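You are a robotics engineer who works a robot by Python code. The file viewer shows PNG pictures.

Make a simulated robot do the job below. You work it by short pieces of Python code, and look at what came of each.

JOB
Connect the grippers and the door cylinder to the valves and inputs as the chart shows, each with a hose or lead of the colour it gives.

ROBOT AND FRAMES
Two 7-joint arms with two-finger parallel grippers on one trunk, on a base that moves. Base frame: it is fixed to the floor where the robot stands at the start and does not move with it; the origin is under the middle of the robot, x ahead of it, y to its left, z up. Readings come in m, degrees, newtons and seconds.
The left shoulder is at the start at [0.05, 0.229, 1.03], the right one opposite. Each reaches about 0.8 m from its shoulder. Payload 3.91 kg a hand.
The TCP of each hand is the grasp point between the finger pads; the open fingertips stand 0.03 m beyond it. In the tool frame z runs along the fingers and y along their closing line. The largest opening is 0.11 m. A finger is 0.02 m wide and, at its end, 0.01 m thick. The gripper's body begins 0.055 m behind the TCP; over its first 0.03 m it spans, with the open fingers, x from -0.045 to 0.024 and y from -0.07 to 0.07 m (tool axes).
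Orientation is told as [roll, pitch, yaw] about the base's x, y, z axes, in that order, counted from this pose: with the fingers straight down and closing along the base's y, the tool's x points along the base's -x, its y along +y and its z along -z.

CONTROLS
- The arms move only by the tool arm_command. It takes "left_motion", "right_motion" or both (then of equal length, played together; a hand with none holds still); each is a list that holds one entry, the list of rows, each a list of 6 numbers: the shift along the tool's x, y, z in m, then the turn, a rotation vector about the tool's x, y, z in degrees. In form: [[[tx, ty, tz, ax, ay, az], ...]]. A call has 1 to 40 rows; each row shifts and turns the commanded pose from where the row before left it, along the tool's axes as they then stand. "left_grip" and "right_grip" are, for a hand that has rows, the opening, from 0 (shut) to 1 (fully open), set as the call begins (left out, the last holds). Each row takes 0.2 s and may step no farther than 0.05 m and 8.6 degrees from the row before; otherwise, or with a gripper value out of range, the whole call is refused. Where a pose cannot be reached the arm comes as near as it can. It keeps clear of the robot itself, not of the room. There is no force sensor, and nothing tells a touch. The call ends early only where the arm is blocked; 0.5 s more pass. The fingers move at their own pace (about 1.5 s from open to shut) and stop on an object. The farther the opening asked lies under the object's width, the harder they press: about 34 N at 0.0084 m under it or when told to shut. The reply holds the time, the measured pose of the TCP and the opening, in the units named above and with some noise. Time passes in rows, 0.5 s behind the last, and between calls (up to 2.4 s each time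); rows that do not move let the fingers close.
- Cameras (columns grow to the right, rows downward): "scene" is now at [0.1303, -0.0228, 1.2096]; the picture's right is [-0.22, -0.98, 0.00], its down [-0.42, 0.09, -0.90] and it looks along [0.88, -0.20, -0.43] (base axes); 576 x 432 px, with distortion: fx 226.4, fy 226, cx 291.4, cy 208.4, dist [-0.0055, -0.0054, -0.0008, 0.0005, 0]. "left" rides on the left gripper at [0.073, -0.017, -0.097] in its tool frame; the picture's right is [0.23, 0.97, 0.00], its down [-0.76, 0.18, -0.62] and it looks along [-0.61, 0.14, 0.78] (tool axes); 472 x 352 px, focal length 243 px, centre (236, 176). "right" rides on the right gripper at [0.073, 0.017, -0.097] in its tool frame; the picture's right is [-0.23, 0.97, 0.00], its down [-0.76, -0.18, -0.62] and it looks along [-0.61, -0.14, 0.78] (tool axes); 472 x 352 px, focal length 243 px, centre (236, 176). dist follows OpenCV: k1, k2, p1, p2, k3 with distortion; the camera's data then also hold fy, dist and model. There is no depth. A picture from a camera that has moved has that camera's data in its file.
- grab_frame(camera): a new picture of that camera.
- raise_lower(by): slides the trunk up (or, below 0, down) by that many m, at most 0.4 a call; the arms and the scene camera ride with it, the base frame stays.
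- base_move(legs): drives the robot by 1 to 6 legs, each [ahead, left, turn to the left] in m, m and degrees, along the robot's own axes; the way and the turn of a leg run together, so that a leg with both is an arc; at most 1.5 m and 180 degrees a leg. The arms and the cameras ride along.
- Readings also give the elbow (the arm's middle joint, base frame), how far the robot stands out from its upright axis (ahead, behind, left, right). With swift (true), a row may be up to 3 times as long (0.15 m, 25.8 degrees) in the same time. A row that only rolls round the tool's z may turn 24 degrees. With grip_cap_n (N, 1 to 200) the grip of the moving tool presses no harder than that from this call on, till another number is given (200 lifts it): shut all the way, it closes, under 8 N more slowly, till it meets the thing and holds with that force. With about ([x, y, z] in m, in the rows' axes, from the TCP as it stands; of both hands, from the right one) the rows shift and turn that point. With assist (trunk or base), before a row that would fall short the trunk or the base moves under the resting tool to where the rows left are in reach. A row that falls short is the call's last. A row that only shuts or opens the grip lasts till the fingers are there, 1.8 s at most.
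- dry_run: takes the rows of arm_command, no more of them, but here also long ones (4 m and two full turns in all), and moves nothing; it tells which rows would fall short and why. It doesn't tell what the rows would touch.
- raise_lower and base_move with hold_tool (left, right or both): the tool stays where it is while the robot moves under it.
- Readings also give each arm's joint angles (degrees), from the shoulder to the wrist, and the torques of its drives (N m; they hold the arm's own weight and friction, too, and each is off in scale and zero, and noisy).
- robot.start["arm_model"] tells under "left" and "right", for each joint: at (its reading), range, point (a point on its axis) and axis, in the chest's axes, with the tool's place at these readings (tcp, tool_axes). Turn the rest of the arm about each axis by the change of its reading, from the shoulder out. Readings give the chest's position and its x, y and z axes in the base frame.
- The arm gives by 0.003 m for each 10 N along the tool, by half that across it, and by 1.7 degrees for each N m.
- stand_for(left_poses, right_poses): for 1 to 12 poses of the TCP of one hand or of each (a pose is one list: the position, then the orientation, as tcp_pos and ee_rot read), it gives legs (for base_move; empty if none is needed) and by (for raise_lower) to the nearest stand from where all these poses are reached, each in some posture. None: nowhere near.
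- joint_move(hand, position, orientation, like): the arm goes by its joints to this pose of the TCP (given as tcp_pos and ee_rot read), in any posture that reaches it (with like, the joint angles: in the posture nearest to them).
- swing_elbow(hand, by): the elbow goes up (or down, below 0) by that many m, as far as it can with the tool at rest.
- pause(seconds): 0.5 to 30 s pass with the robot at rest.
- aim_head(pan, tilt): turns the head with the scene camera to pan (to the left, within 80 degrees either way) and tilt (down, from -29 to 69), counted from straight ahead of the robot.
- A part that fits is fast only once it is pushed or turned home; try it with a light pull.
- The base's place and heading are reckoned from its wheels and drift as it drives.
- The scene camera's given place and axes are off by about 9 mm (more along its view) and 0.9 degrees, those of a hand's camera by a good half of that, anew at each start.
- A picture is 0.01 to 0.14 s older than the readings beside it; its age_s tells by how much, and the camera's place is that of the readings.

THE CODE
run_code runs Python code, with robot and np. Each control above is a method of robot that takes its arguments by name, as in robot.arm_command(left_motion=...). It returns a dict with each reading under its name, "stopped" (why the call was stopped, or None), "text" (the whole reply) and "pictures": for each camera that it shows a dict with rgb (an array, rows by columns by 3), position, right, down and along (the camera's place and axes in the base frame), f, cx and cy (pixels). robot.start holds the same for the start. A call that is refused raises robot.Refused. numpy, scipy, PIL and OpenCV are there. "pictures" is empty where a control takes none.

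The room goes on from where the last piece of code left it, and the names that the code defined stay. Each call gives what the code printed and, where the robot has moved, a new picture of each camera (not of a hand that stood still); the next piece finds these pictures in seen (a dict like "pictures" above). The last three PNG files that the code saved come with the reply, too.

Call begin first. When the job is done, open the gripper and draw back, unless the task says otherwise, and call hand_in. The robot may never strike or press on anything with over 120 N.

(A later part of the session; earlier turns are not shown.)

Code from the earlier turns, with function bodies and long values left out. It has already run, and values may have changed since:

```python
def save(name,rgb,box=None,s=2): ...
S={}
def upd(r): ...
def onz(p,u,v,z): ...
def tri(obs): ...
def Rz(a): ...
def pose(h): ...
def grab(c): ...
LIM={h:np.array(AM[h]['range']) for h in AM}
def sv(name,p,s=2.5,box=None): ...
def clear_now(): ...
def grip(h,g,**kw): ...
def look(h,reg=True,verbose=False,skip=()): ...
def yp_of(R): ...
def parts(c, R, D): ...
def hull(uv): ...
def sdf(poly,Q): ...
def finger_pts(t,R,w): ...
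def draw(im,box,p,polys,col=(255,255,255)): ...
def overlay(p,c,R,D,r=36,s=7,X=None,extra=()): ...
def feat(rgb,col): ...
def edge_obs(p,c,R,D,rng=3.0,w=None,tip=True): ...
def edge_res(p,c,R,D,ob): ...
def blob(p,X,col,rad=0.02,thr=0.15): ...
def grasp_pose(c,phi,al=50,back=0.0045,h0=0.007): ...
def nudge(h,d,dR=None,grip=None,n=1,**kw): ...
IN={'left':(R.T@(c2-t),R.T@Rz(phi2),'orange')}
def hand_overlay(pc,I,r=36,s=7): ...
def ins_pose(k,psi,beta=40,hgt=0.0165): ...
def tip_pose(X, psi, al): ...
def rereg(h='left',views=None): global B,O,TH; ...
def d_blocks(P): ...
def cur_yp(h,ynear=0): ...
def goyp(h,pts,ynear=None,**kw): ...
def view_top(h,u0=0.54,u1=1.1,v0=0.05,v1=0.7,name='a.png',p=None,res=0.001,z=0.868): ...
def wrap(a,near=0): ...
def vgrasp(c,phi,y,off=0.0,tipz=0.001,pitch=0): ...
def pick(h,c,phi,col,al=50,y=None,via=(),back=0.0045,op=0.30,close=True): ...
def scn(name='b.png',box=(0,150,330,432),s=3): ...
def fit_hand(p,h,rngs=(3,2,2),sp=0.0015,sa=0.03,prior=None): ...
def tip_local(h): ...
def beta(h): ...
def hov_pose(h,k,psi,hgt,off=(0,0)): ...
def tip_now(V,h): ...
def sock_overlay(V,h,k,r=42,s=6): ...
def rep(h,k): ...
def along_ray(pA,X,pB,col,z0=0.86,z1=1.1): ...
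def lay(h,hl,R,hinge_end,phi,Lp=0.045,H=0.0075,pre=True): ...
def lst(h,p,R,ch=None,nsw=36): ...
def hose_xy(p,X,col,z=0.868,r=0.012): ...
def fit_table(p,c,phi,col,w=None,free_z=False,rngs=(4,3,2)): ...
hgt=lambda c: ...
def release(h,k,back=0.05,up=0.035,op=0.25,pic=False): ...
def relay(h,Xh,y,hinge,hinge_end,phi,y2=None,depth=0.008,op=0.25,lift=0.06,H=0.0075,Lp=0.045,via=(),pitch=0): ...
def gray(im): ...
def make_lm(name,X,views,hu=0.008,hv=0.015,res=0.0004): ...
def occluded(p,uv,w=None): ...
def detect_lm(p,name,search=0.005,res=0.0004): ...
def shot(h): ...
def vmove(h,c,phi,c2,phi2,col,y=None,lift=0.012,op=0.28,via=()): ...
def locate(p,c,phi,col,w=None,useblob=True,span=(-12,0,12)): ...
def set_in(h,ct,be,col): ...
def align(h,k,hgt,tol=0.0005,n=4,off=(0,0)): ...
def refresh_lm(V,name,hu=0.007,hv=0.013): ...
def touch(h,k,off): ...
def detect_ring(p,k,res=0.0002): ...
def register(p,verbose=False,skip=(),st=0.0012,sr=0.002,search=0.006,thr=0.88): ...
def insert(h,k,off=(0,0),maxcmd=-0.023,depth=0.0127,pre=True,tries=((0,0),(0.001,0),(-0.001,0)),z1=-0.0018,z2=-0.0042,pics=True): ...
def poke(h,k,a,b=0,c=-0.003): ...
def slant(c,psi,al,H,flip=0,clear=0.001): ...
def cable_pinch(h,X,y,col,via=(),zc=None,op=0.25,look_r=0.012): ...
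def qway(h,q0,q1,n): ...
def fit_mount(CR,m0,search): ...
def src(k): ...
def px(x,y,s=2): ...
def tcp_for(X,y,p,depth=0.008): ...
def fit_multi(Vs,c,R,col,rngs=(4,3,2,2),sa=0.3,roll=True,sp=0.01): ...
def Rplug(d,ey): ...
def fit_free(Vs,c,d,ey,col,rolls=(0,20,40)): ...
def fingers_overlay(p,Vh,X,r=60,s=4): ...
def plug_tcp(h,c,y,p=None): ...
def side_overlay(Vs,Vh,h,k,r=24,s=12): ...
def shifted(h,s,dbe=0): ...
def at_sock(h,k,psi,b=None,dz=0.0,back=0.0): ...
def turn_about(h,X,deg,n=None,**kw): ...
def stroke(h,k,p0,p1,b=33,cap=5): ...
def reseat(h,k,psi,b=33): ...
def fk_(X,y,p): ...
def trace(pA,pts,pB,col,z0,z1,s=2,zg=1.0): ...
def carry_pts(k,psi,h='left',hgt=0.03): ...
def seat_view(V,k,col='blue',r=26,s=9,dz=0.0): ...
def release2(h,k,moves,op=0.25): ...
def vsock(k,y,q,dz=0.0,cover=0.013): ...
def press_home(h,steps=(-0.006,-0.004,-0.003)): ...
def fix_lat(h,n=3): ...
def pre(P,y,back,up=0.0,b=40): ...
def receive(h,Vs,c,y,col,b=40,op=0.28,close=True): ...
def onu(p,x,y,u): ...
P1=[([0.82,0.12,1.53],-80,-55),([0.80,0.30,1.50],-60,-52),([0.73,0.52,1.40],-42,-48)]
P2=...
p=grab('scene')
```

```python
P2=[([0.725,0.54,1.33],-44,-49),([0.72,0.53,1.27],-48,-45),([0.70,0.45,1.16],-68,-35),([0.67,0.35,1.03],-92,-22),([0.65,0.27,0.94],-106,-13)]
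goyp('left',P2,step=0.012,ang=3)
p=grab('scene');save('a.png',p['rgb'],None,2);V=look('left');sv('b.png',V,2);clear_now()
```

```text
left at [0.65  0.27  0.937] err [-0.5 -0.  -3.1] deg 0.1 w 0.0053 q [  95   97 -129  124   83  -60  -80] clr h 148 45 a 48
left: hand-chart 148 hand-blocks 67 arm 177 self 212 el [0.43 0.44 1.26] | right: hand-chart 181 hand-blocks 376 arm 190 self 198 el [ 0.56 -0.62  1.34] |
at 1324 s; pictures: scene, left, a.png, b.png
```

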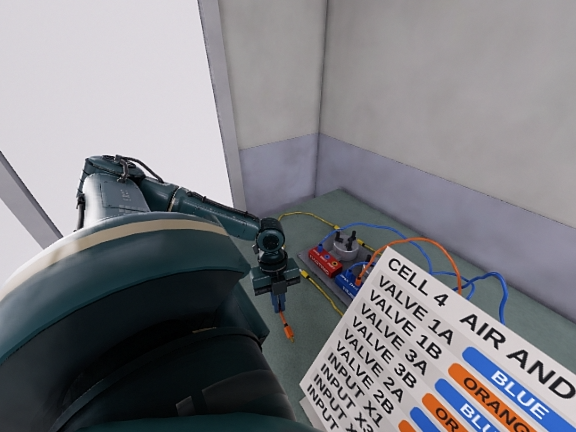

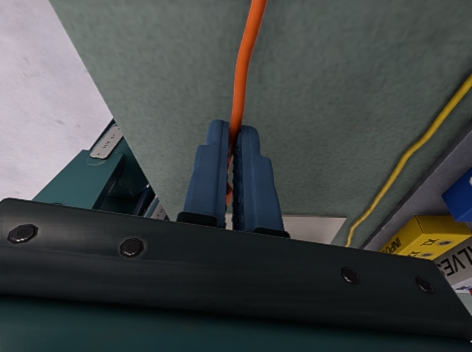

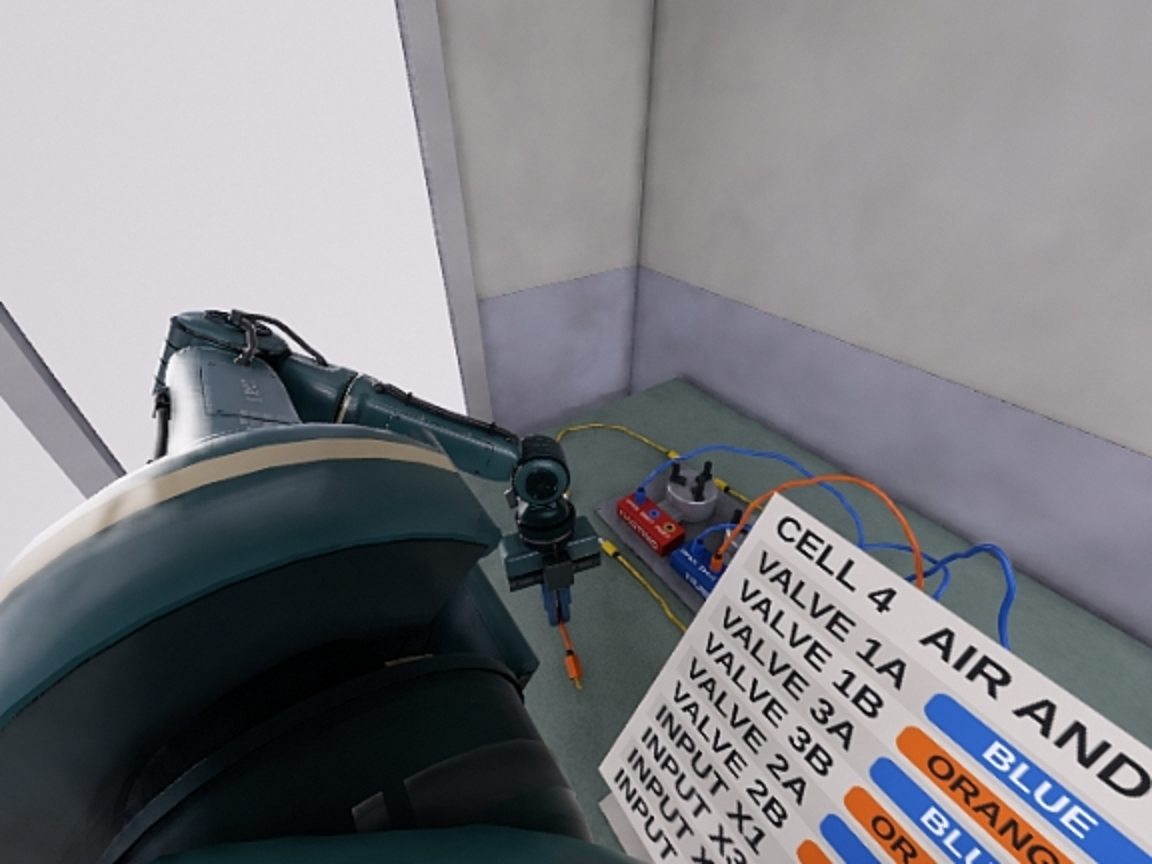

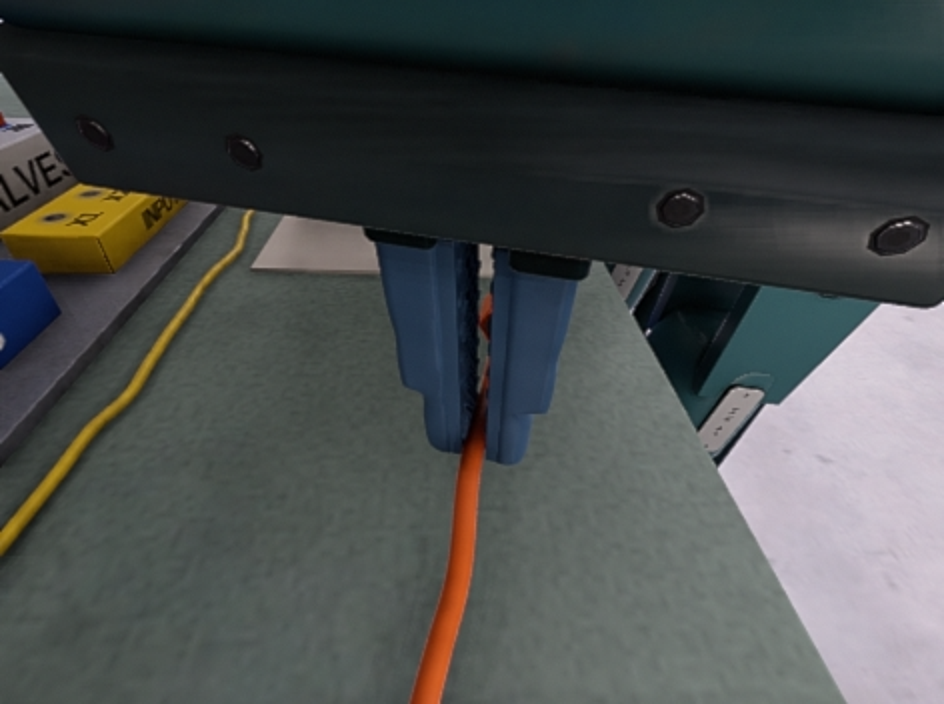

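```python
goyp('left',[([0.645,0.255,0.897],-108,-13)],step=0.012)
grip('left',0.3);p,R=pose('left')
goyp('left',[(p+[0,0.005,0.06],-108,-13),([0.72,0.30,1.10],-40,-8),([0.76,0.36,1.15],0,-5)],grip=0.3)
V=view_top('left',0.52,1.0,0.05,0.72);sv('b.png',V,2)
```

```text
left at [0.644 0.253 0.897] err [-0.8 -1.7  0.3] deg 0.3 w 0.0053 q [  90   90 -133  122   79  -51  -76] clr h 139 27 a 162
left at [0.759 0.36  1.152] err [-0.7  0.2  2. ] deg 0.3 w 0.0331 q [104  92 -92 111  92 -96  19] clr h 130 57 a 163
at 1330 s; pictures: scene, left, a.png, b.png
```

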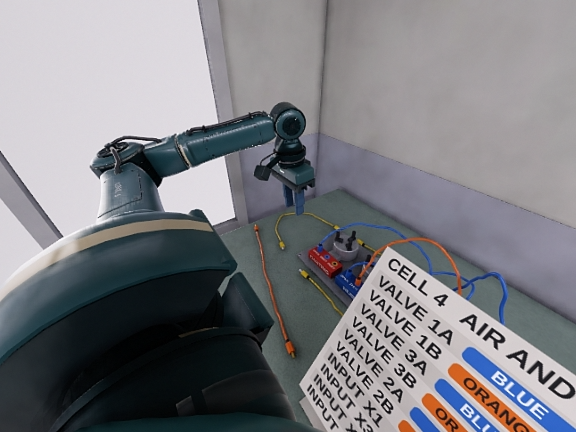

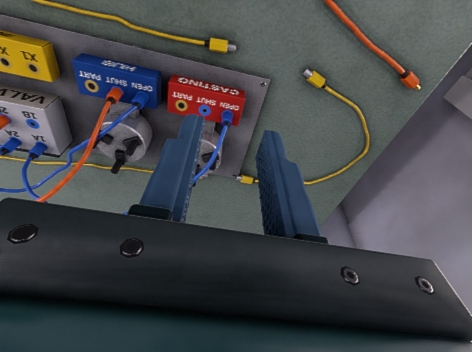

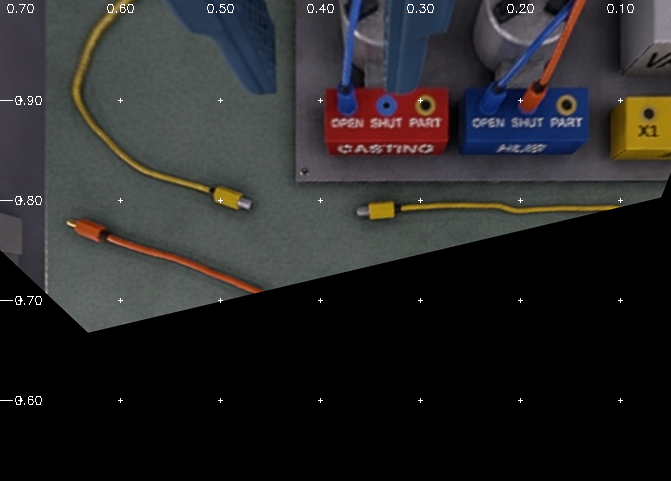

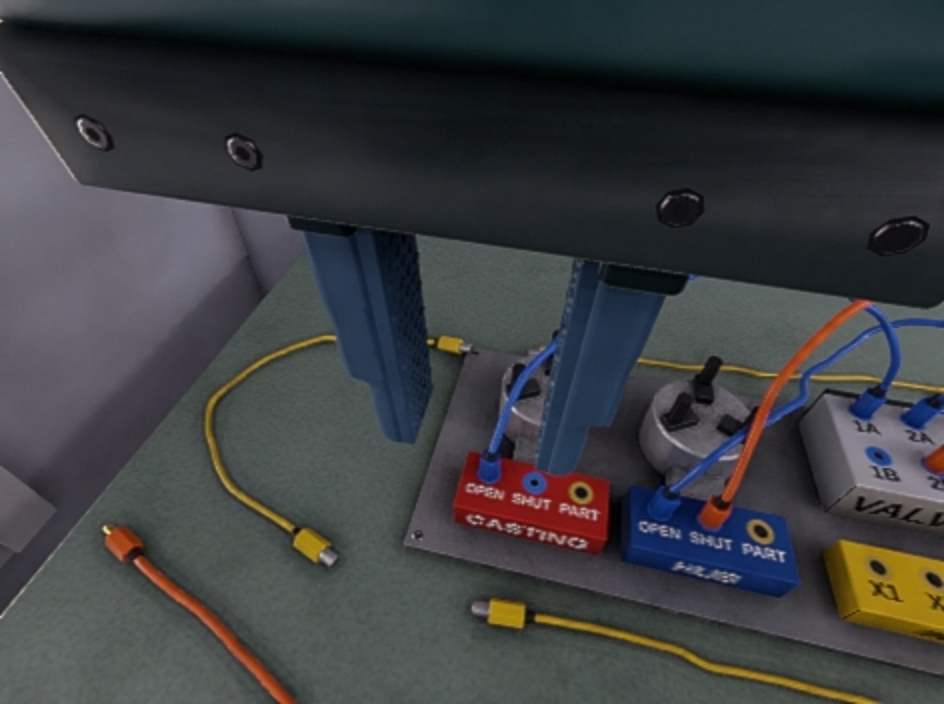

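```python
p=grab('scene');c=onz(p,290,347,0.8671);c2=onz(p,280,323,0.864);print(c,c2,np.degrees(np.arctan2(*(c-c2)[1::-1])), onz(p,279.5,245,0.8671))
cE=np.array([0.625,0.19,0.8671]);gp,gR=grasp_pose(cE,-108)
goyp('left',[([0.68,0.28,1.05],40,20),(gp+[0,0,0.06],72,50),(gp,72,50)],test=True)
```

```text
[0.626  0.1868 0.8671] [0.6386 0.2506 0.864 ] -101.092495762817 [0.7898 0.4913 0.8671]
check: rows 18 hand-chart 115 hand-blocks 17 arm 108 self 208 ikerr 0.0 qend [  71.   80. -125.  102.  140.  -52.   51.]
every row is in reach
at 1330 s; pictures: scene
```

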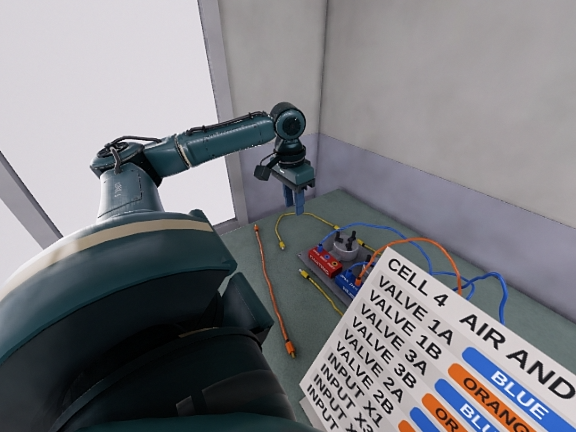

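```python
c,phi=pick('left',[0.63,0.186,0.8671],-103,'orange',y=75,via=[([0.68,0.28,1.05],40,20)])
print(beta('left'),IN['left'][0])
```

```text
view1 [0.6272 0.1859 0.8671] -101.2 (97, 0.11)
view2 [0.6275 0.186  0.8671] -101.0 (113, 0.16)
view3 err mm [ 0.2  1.3 -0.5] (119, 0.14)
view4 err mm [ 0.3 -0.6  0.1] (119, 0.14)
width 0.0147
in hand: tip shift mm [ 0.3 -0.2 -0.6] tilt 0.2 n 42 med 0.19
40.14875709914793 [-0.0021  0.      0.0284]
at 1337 s; pictures: scene, left, a.png
```

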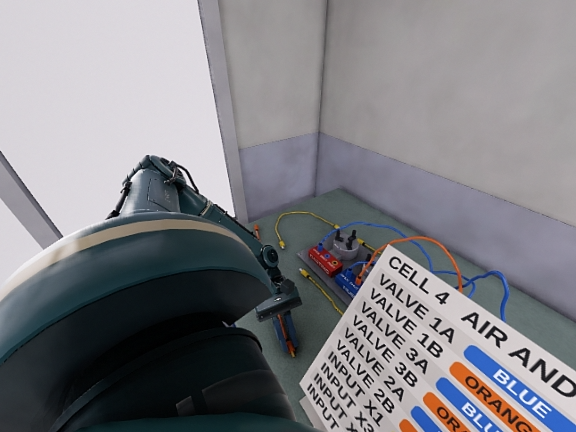

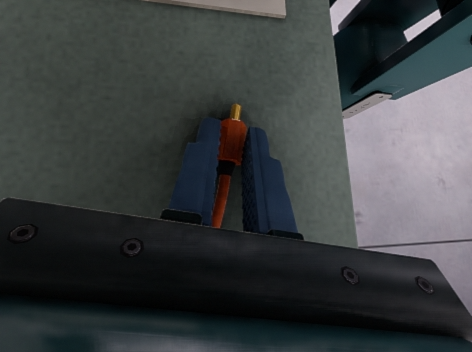

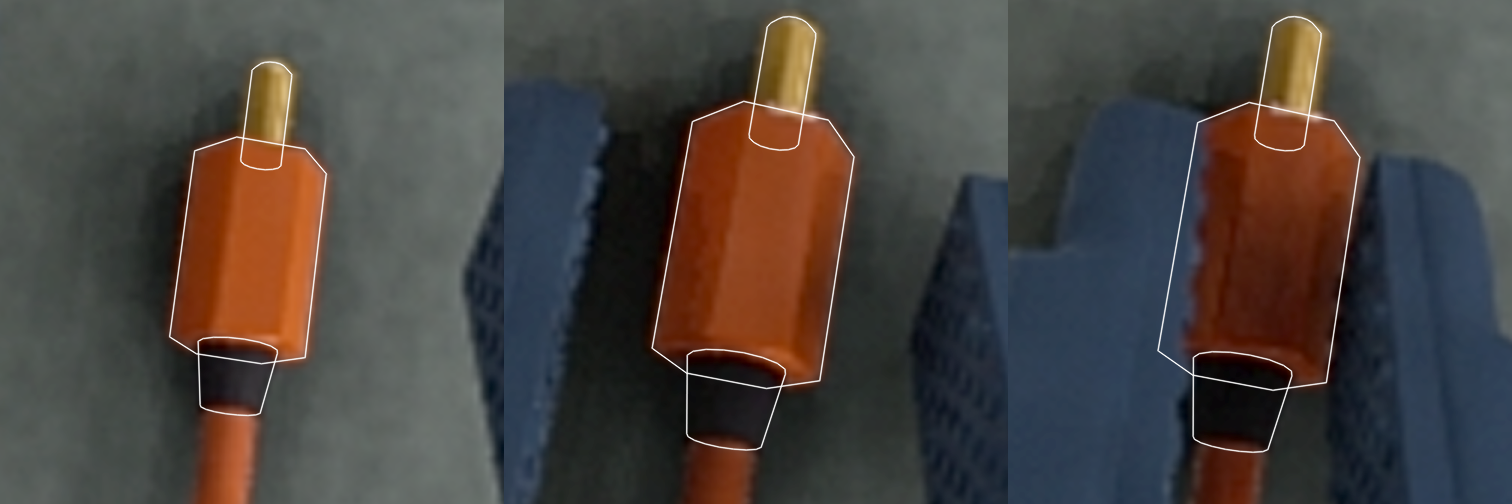

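```python
upd(robot.aim_head(pan=15,tilt=35))
goyp('right',[([0.90,-0.36,1.22],75,-22)],grip=1.0)
p,R=pose('left')
goyp('left',[(p+[0,0.005,0.05],79,50),([0.67,0.23,1.02],60,15),([0.75,0.25,1.07],15,-20),([0.82,0.21,1.06],-15,-40)],step=0.02,ang=5)
fix_lat('left');I,pc=fit_hand(look('left',False),'left')
print(carry_pts('1B',-18))
V=look('left');sv('a.png',V,2);VR=look('right');sv('b.png',VR,2);clear_now()
```

```text
right at [ 0.902 -0.359  1.22 ] err [ 1.9  0.7 -0.2] deg 0.3 w 0.1098 q [104  57 -88  90 112 -87 -39] clr h 115 301 a 165
left at [0.823 0.211 1.061] err [2.7 1.4 0.6] deg 0.6 w 0.0147 q [ 75  87 -91 132  52 -46  44] clr h 61 42 a 102
in hand: tip shift mm [ 0.  -0.3  0.1] tilt 1.2 n 43 med 0.13
in hand: tip shift mm [ 0.1 -0.3 -0. ] tilt 1.2 n 41 med 0.12
in hand: tip shift mm [ 0.  -0.3  0.1] tilt 1.3 n 42 med 0.14
lat [-0.27 -0.29 -0.28]
in hand: tip shift mm [ 0.1 -0.  -0. ] tilt 1.2 n 42 med 0.11
(array([0.9378, 0.0816, 0.9885]), -18, np.float64(-40.14875709914793))
left: hand-chart 73 hand-blocks 133 arm 109 self 198 el [0.48 0.44 1.27] | right: hand-chart 93 hand-blocks 301 arm 164 self 178 el [ 0.63 -0.58  1.32] |
at 1354 s; pictures: scene, right, left, a.png, b.png
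```

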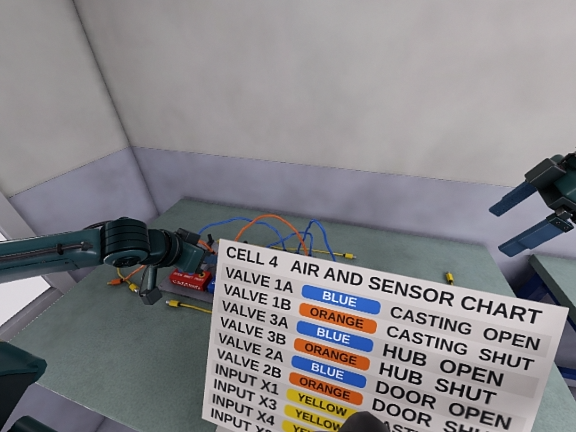

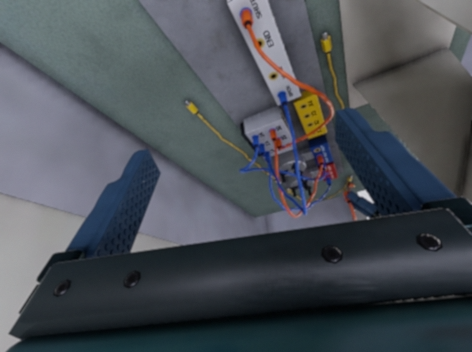

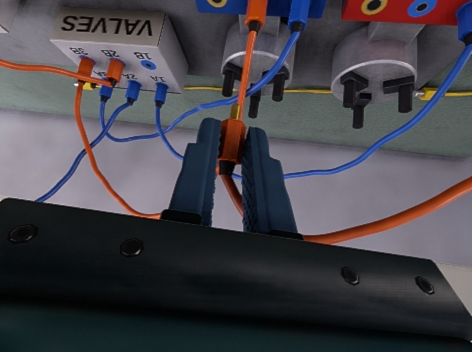

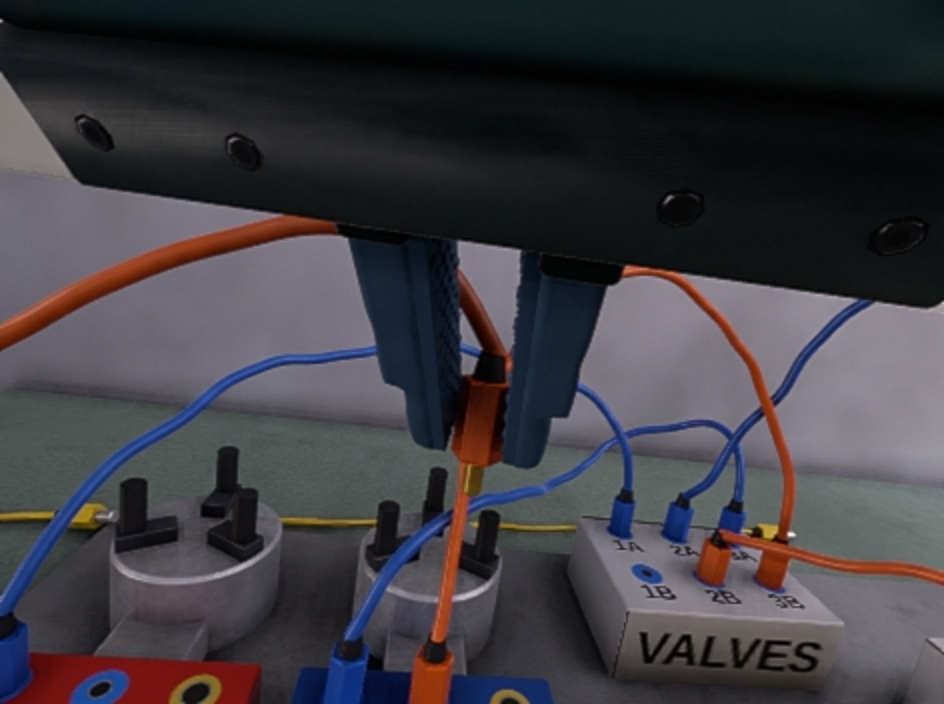

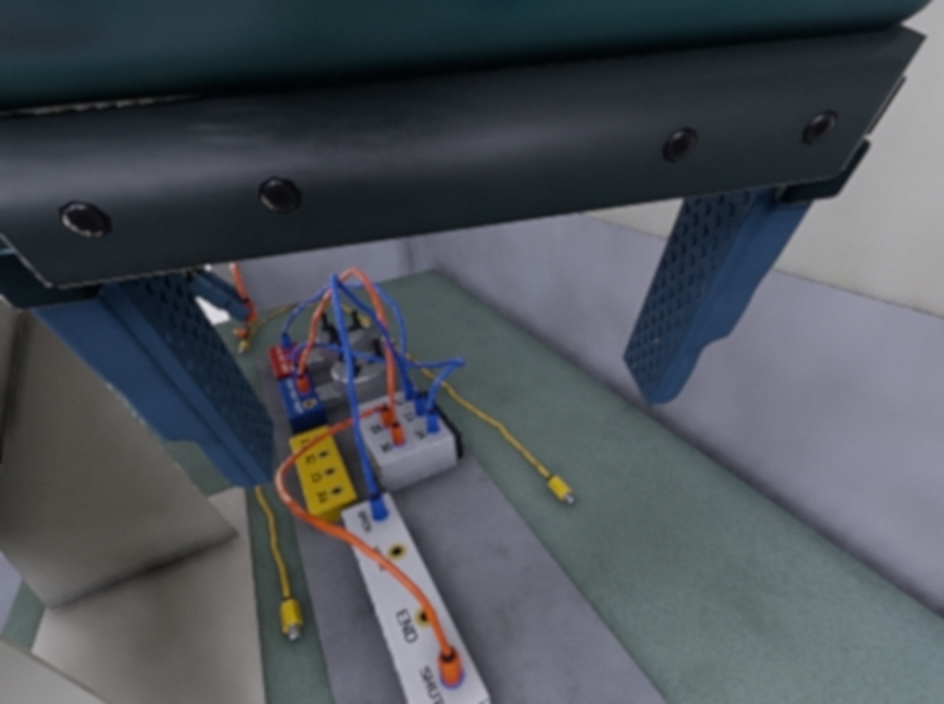

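```python
t,_,b=carry_pts('1B',-18,hgt=0.016);print(t)
W=[([0.825,0.17,1.0],-20,b),([0.85,0.115,0.978],-22,b),([0.885,0.092,t[2]],-20,b),(t,-18,b)]
goyp('left',W,test=True)
goyp('left',W[:3],step=0.015)
V=look('left');sv('a.png',V,2);VR=look('right');sv('b.png',VR,4,(90,110,290,260));clear_now()
```

```text
[0.9378 0.0816 0.9745]
check: rows 9 hand-chart 36 hand-blocks 50 arm 39 self 158 ikerr 0.0 qend [ 70.  50. -94. 105.  38. -48.  57.]
every row is in reach
left at [0.885 0.09  0.973] err [ 0.1 -1.7 -1.1] deg 0.6 w 0.0147 q [ 68  58 -94 117  34 -49  59] clr h 36 59 a 39
left: hand-chart 41 hand-blocks 58 arm 44 self 169 el [0.62 0.38 1.2 ] | right: hand-chart 93 hand-blocks 301 arm 162 self 174 el [ 0.63 -0.58  1.32] |
at 1362 s; pictures: scene, left, a.png, b.png
```

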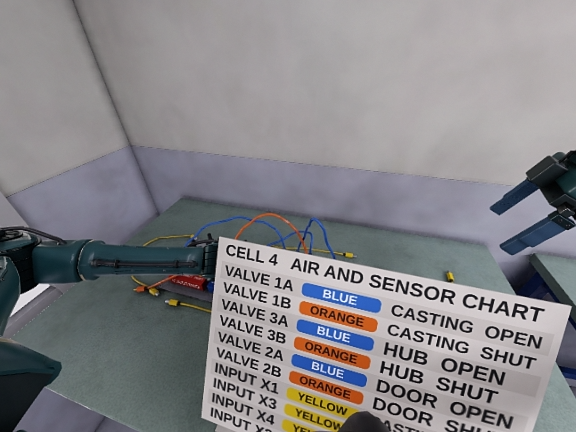

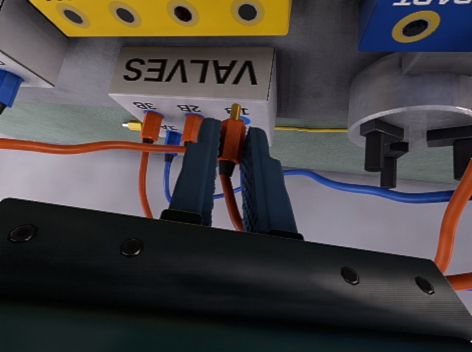

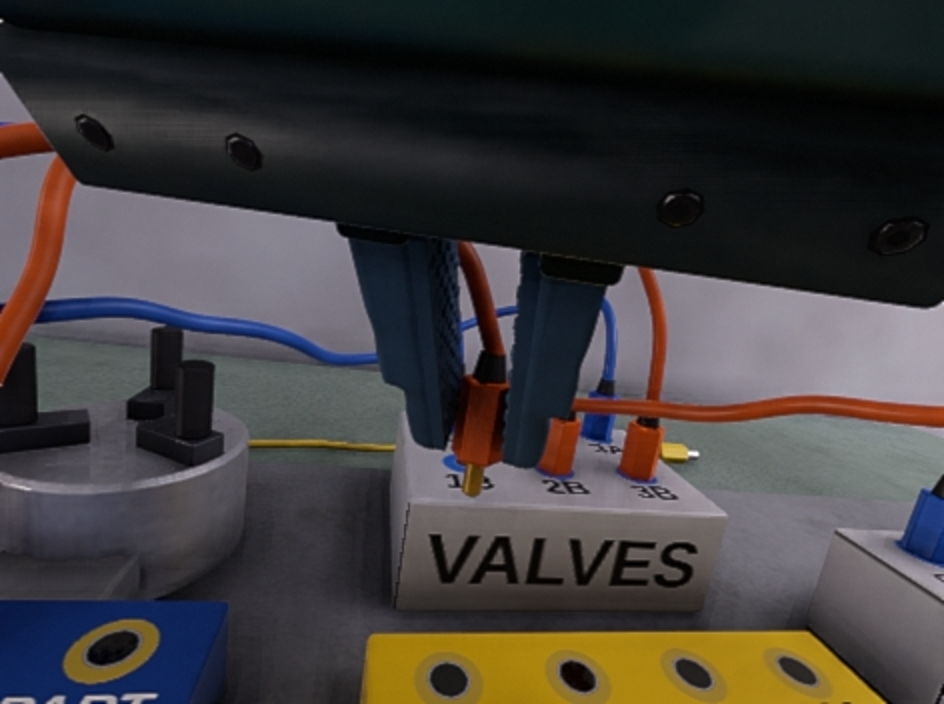

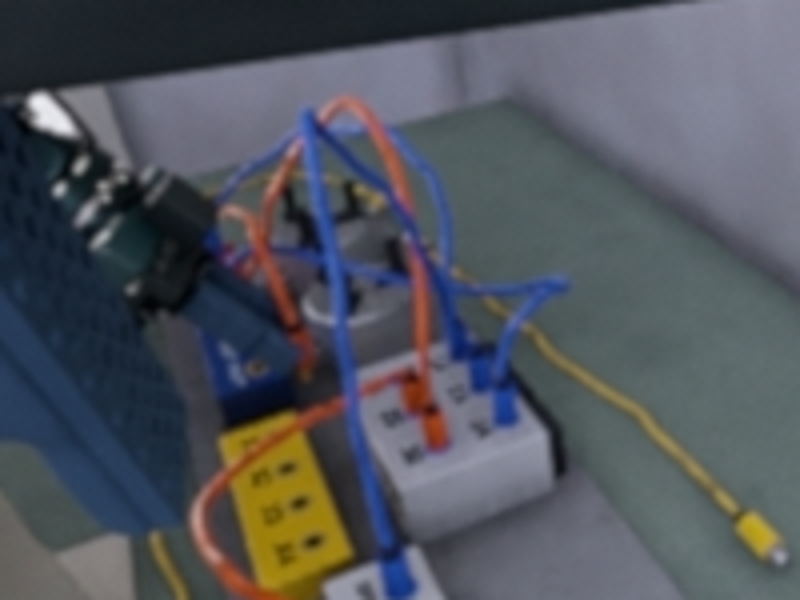

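```python
goyp('left',W[3:],step=0.012)
V=look('left',verbose=True);sv('b.png',V,2)
insert('left','1B',tries=((0,0),(-0.001,0),(0.001,0)))
VR=look('right');sv('c.png',VR,4,(90,110,290,260))
```

```text
left at [0.935 0.082 0.977] err [-2.8  0.9  2. ] deg 0.3 w 0.0147 q [ 70  51 -93 106  39 -49  56] clr h 58 50 a 57
reg 1B:0.29 L1B:0.31 L2B:0.21 L3B:0.21 dt mm [ 0.8  0.7 -0.5] dr [ 0.02 -0.   -0.04]
 al 4 [ 1.8 -1.2 -1.7]; al 4 [ 0.5 -0.3 -0.4];
 al 4 [  0.5  -0.3 -12.4]; al 4 [ 0.3 -0.2  0.8];
  cmd -4.0 tip [-0.1 -0.  -2.2] n 4 tq 11.48
  cmd -9.0 tip [-0.1 -0.  -5.6] n 3 tq 10.69
  cmd -17.0 tip [ -0.1  -0.  -10.6] n 3 tq 6.57
  cmd -20.0 tip [ -0.4   0.2 -12.5] n 2 tq 6.6
  cmd -23.0 tip [ -0.   -0.  -12.7] n 2 tq 4.7
  cmd -9.7 tip [ -0.3   0.1 -12.6] n 2 tq 14.89
1B ('orange', -12.7, -12.6)
at 1370 s; pictures: scene, left, b.png, a.png, c.png
```

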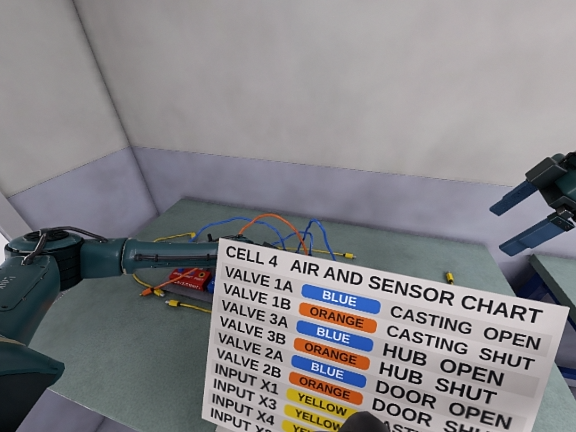

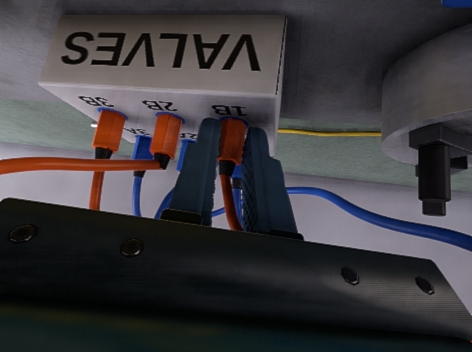

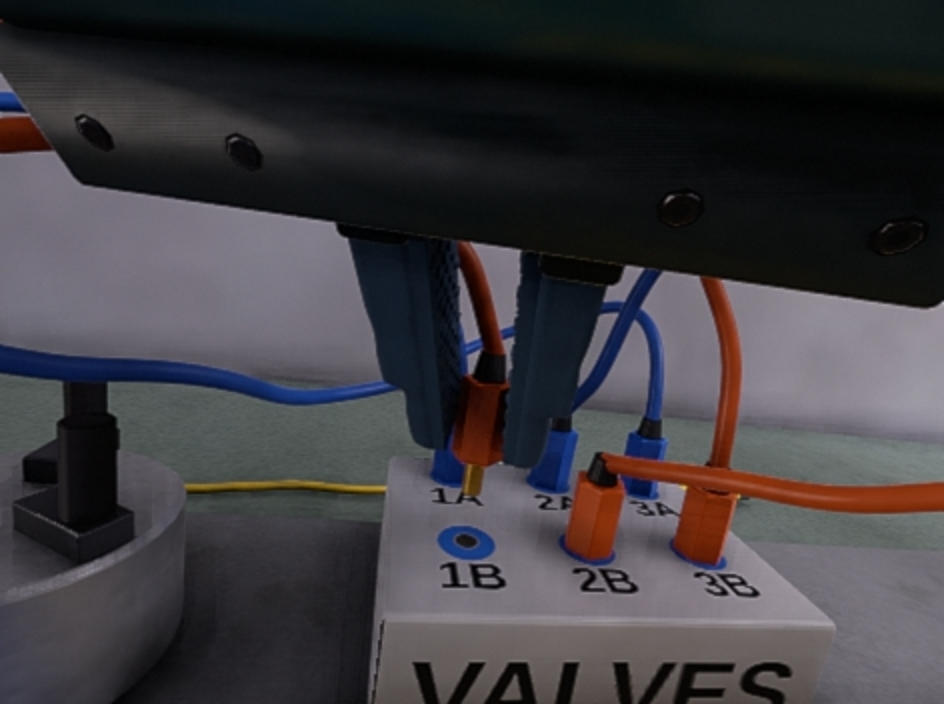

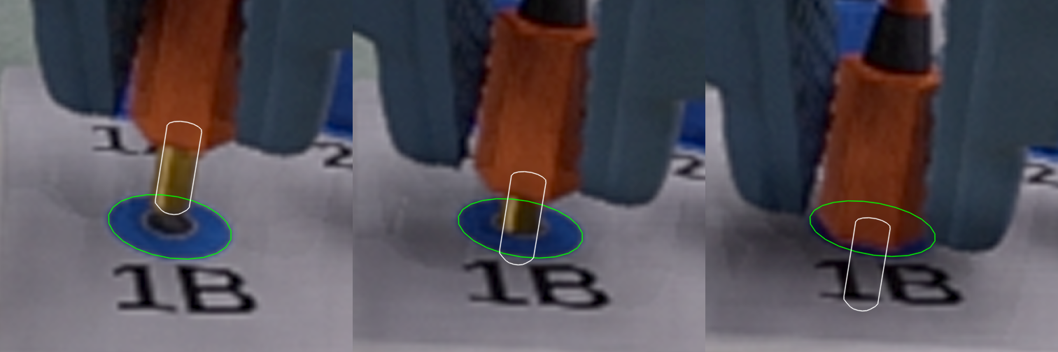

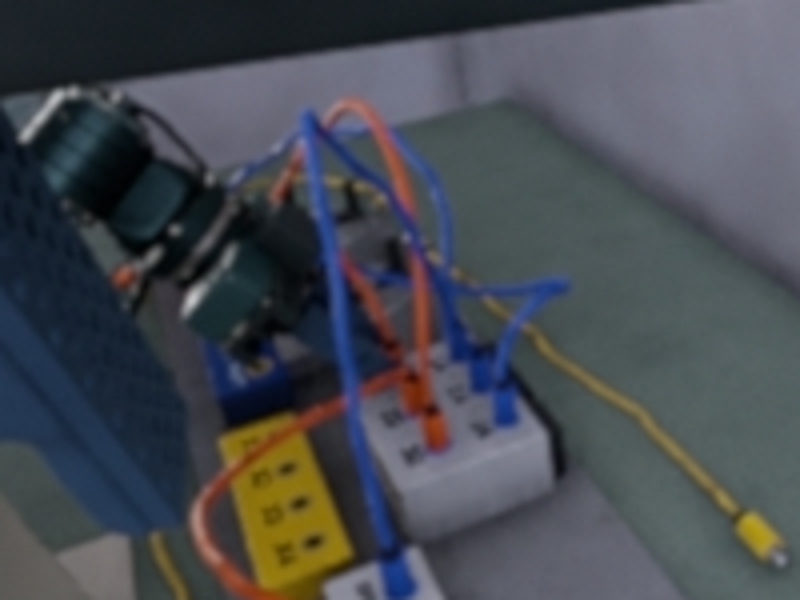

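```python
V=release2('left','1B',[(0.03,0,0.008,0,0),(0.075,0,0.03,0,4)],op=0.25)
save('a.png',np.hstack([seat_view(V,k,'orange',r=34,s=6) for k in('1B','2B','3B')]),None,1);sv('b.png',V,2)
```

```text
left: hand-chart 31 hand-blocks 71 arm 34 self 163 el [0.61 0.39 1.21] | right: hand-chart 92 hand-blocks 301 arm 163 self 176 el [ 0.64 -0.58  1.32] |
at 1373 s; pictures: scene, left, a.png, b.png
```

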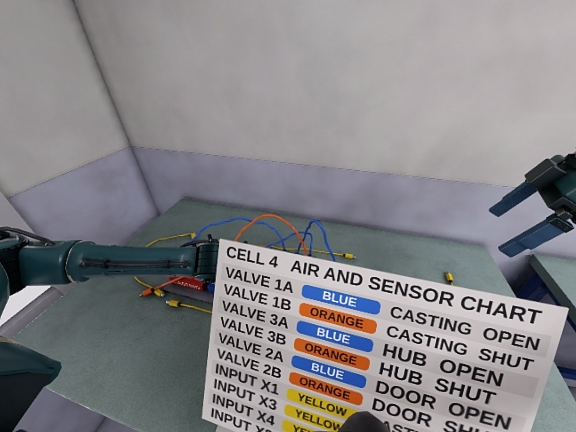

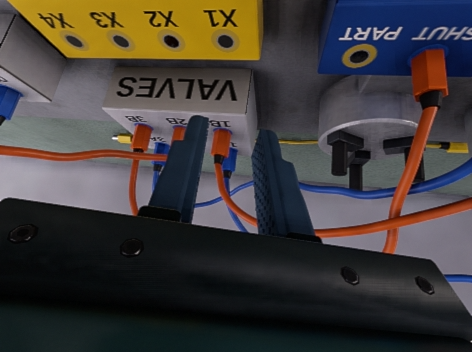

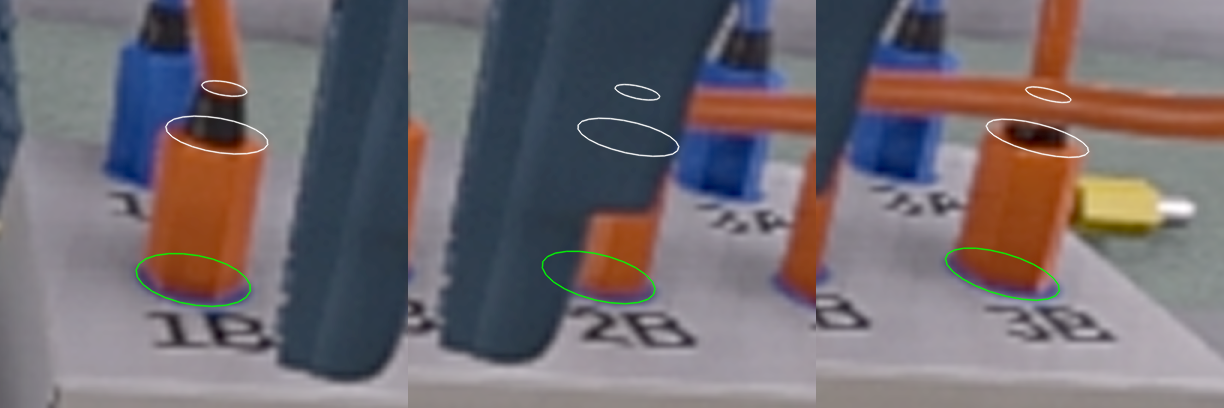

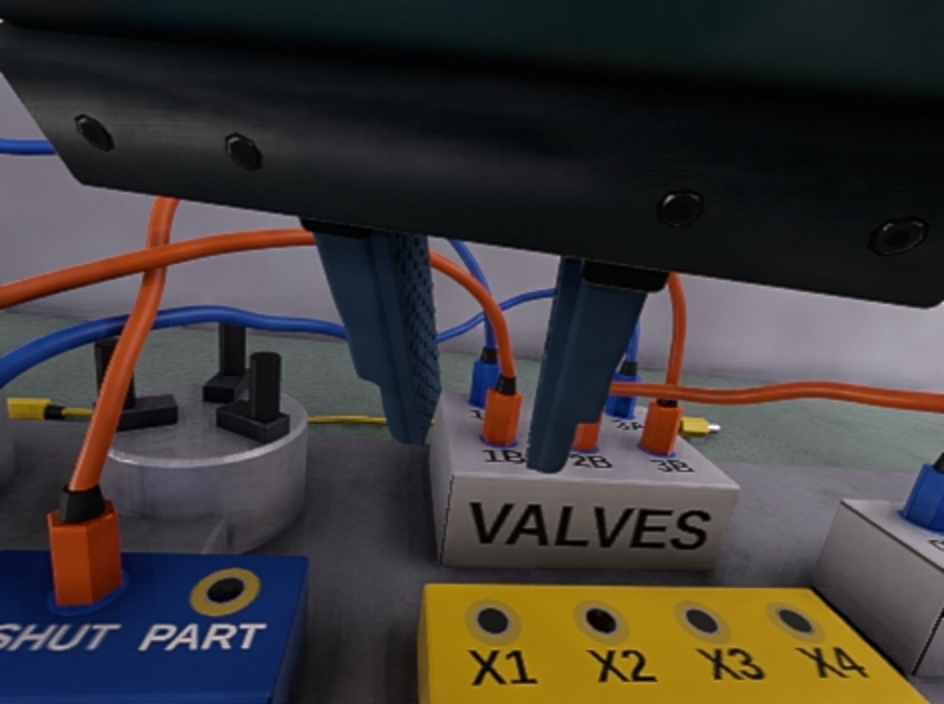

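```python
p,R=pose('left');print(p)
goyp('left',[([0.85,0.115,1.02],-22,-28),([0.82,0.19,1.08],-20,-22),([0.77,0.36,1.14],-5,-8)],step=0.02,grip=0.25)
grip('left',1.0)
V=view_top('left',0.6,1.08,0.03,0.68);sv('b.png',V,2)
```

```text
[0.865  0.1049 0.9777]
left at [0.769 0.358 1.142] err [-0.8 -1.5  1.6] deg 0.5 w 0.0276 q [ 87  92 -77 111  92 -92  14] clr h 22 81 a 25
at 1379 s; pictures: scene, left, a.png, b.png
```

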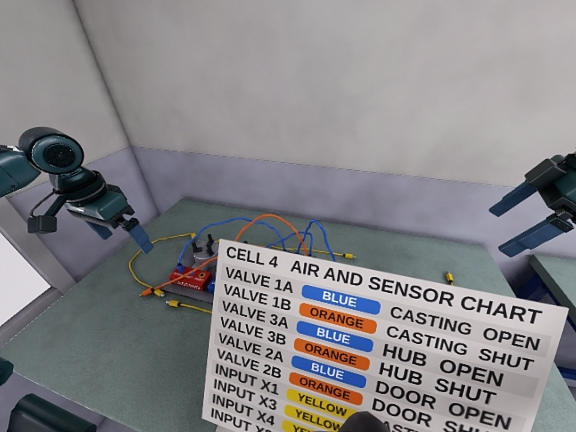

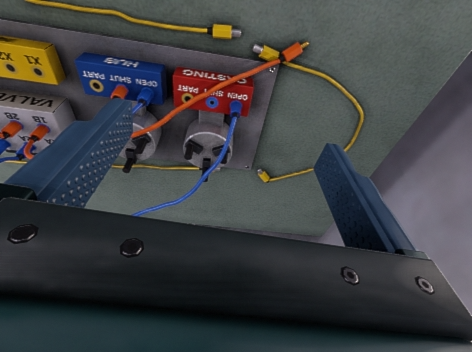

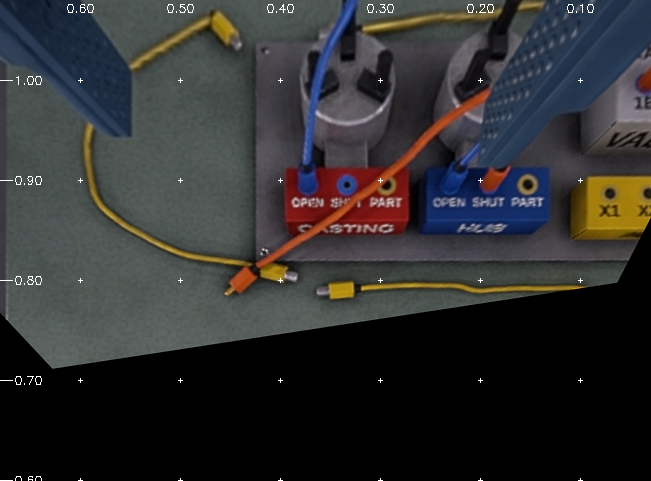

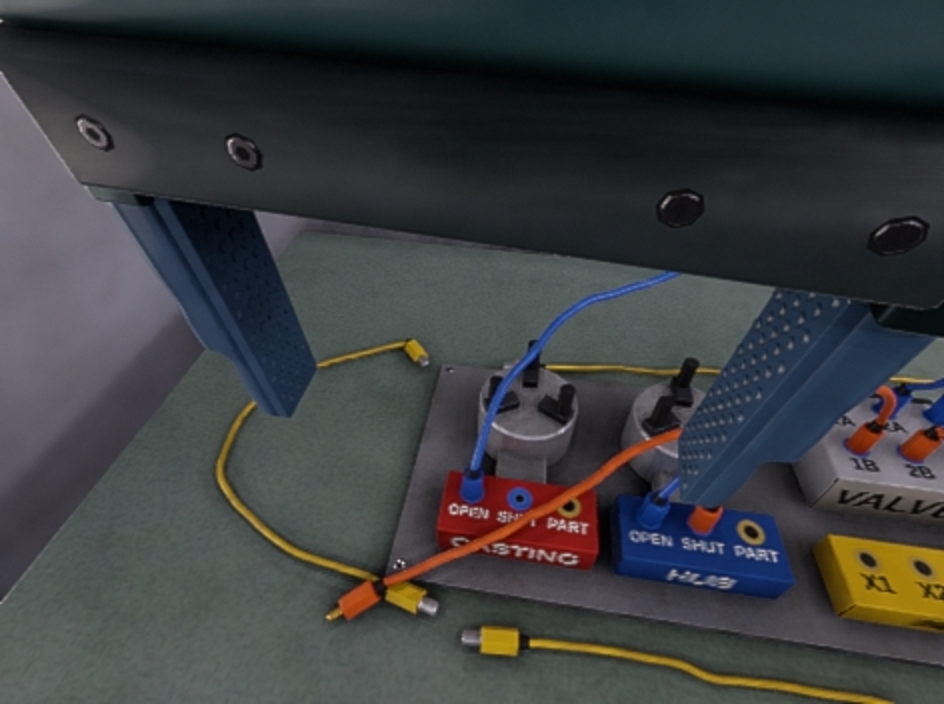

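```python
VA=V
goyp('left',[([0.80,0.42,1.05],-50,-5)],grip=0.6)
VB=look('left',verbose=True);sv('b.png',VB,2)
trace(VA,[(360,600),(388,582),(420,568),(455,552),(520,522),(600,470),(670,436)],VB,'orange',0.86,1.05)
```

```text
left at [0.798 0.421 1.049] err [-1.7  1.  -0.6] deg 0.2 w 0.0659 q [ 77  86 -83  91  93 -80 -46] clr h 202 149 a 205
reg C_SHUT:0.20 C_PART:0.24 LC_OPEN:0.25 LC_SHUT:0.07 LC_PART:0.13 dt mm [0.4 0.1 0.1] dr [ 0.01 -0.01  0.02]
(360, 600) [(array([0.7977, 0.4346, 0.877 ]), 69)]
(388, 582) [(array([0.8114, 0.4189, 0.8787]), 52)]
(420, 568) [(array([0.8205, 0.3982, 0.8877]), 48)]
(455, 552) [(array([0.8301, 0.3756, 0.8992]), 66)]
(520, 522) [(array([0.879 , 0.3314, 0.8612]), 6), (array([0.8476, 0.3347, 0.9202]), 48), (array([0.839 , 0.3356, 0.9365]), 11), (array([0.8343, 0.3361, 0.9452]), 10), (array([0.8287, 0.3367, 0.9557]), 16), (array([0.8226, 0.3373, 0.9672]), 24)]
(600, 470) [(array([0.875 , 0.2874, 0.9525]), 31)]
(670, 436) []
at 1381 s; pictures: scene, left, b.png
```

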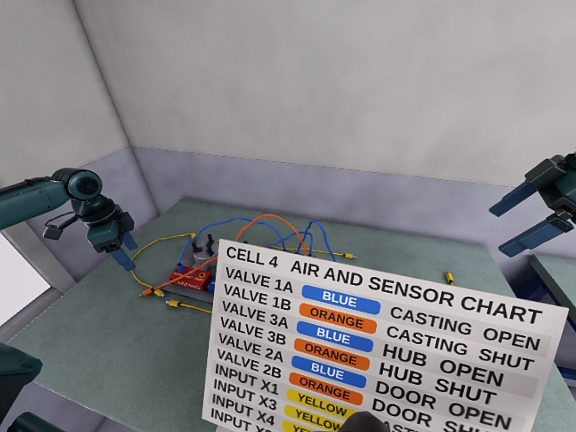

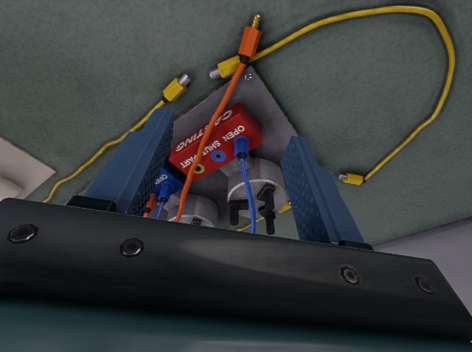

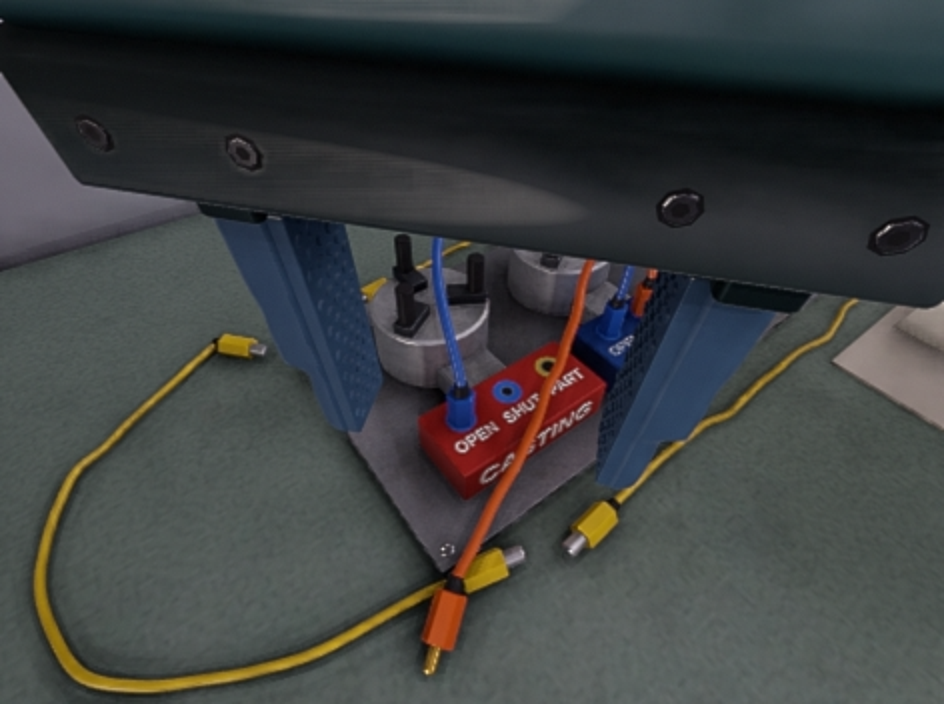

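```python
c,R1,ro=fit_free([VA,VB],np.array([0.7977,0.4346,0.877]),Rz(131)[:,0],Rz(131)[:,1],'orange')
```

```text
c [0.7987 0.4355 0.8745] d [-0.716  0.676  0.174] roll 22 [(54, 0.34), (65, 0.34)] [np.float64(0.67), np.float64(0.87), np.float64(0.71)]
at 1381 s; pictures: a.png
```

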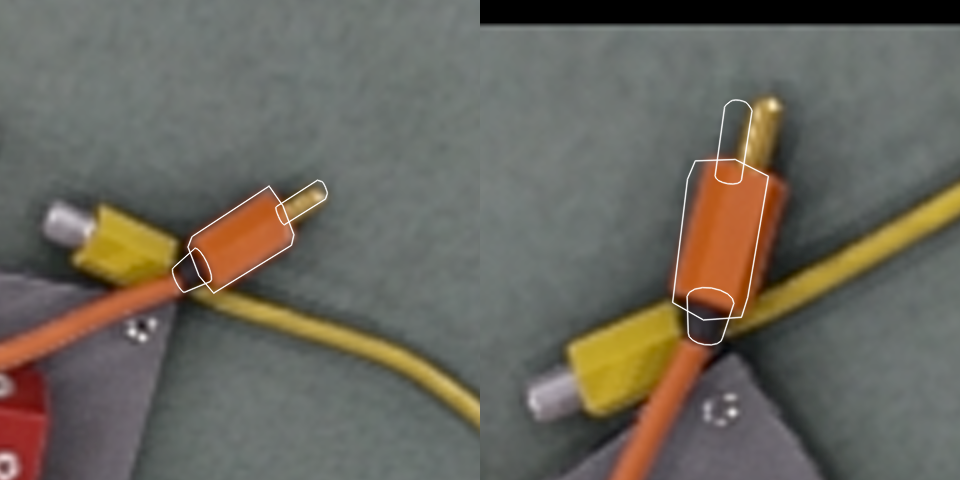

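```python
T=tri([(VA,*px(329,617)),(VB,*px(429,674))]);Hh=tri([(VA,*px(387,584)),(VB,*px(459,578))]);print(T,Hh)
VC=look('left');sv('b.png',VC,4,(170,250,290,352))
```

```text
(array([0.7872, 0.4551, 0.8645]), array([0.0007, 0.0007])) (array([0.8113, 0.4203, 0.8738]), array([0.0005, 0.0005]))
at 1381 s; pictures: b.png
```

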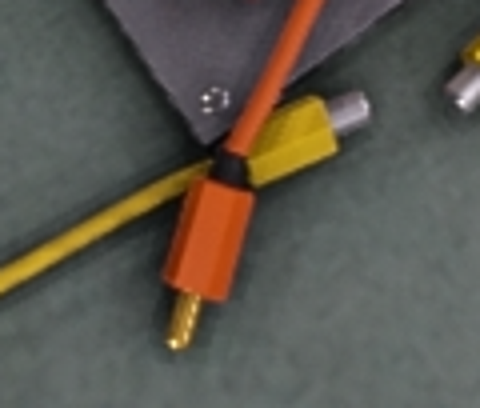

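```python
c=np.array([0.8015,0.4345,0.870]);y=124.7-180
tg=np.array([c[0],c[1],0.8668+0.03])
goyp('left',[(tg+[0,0,0.035],y,0)],grip=0.27)
V=look('left');nudge('left',tg-V['tool'][0],n=3);V=look('left');print(V['tool'][0]-tg);sv('a.png',V,2)
w=grip('left',0);print(w);V=look('left');sv('b.png',V,2)
```

```text
left at [0.804 0.433 0.929] err [ 2.6 -1.4 -2.5] deg 0.2 w 0.0296 q [ 65  78 -89  80  89 -66 -53] clr h 272 62 a 182
[-0.0019 -0.0001  0.0009]
0.0146
at 1384 s; pictures: scene, left, a.png, b.png
```

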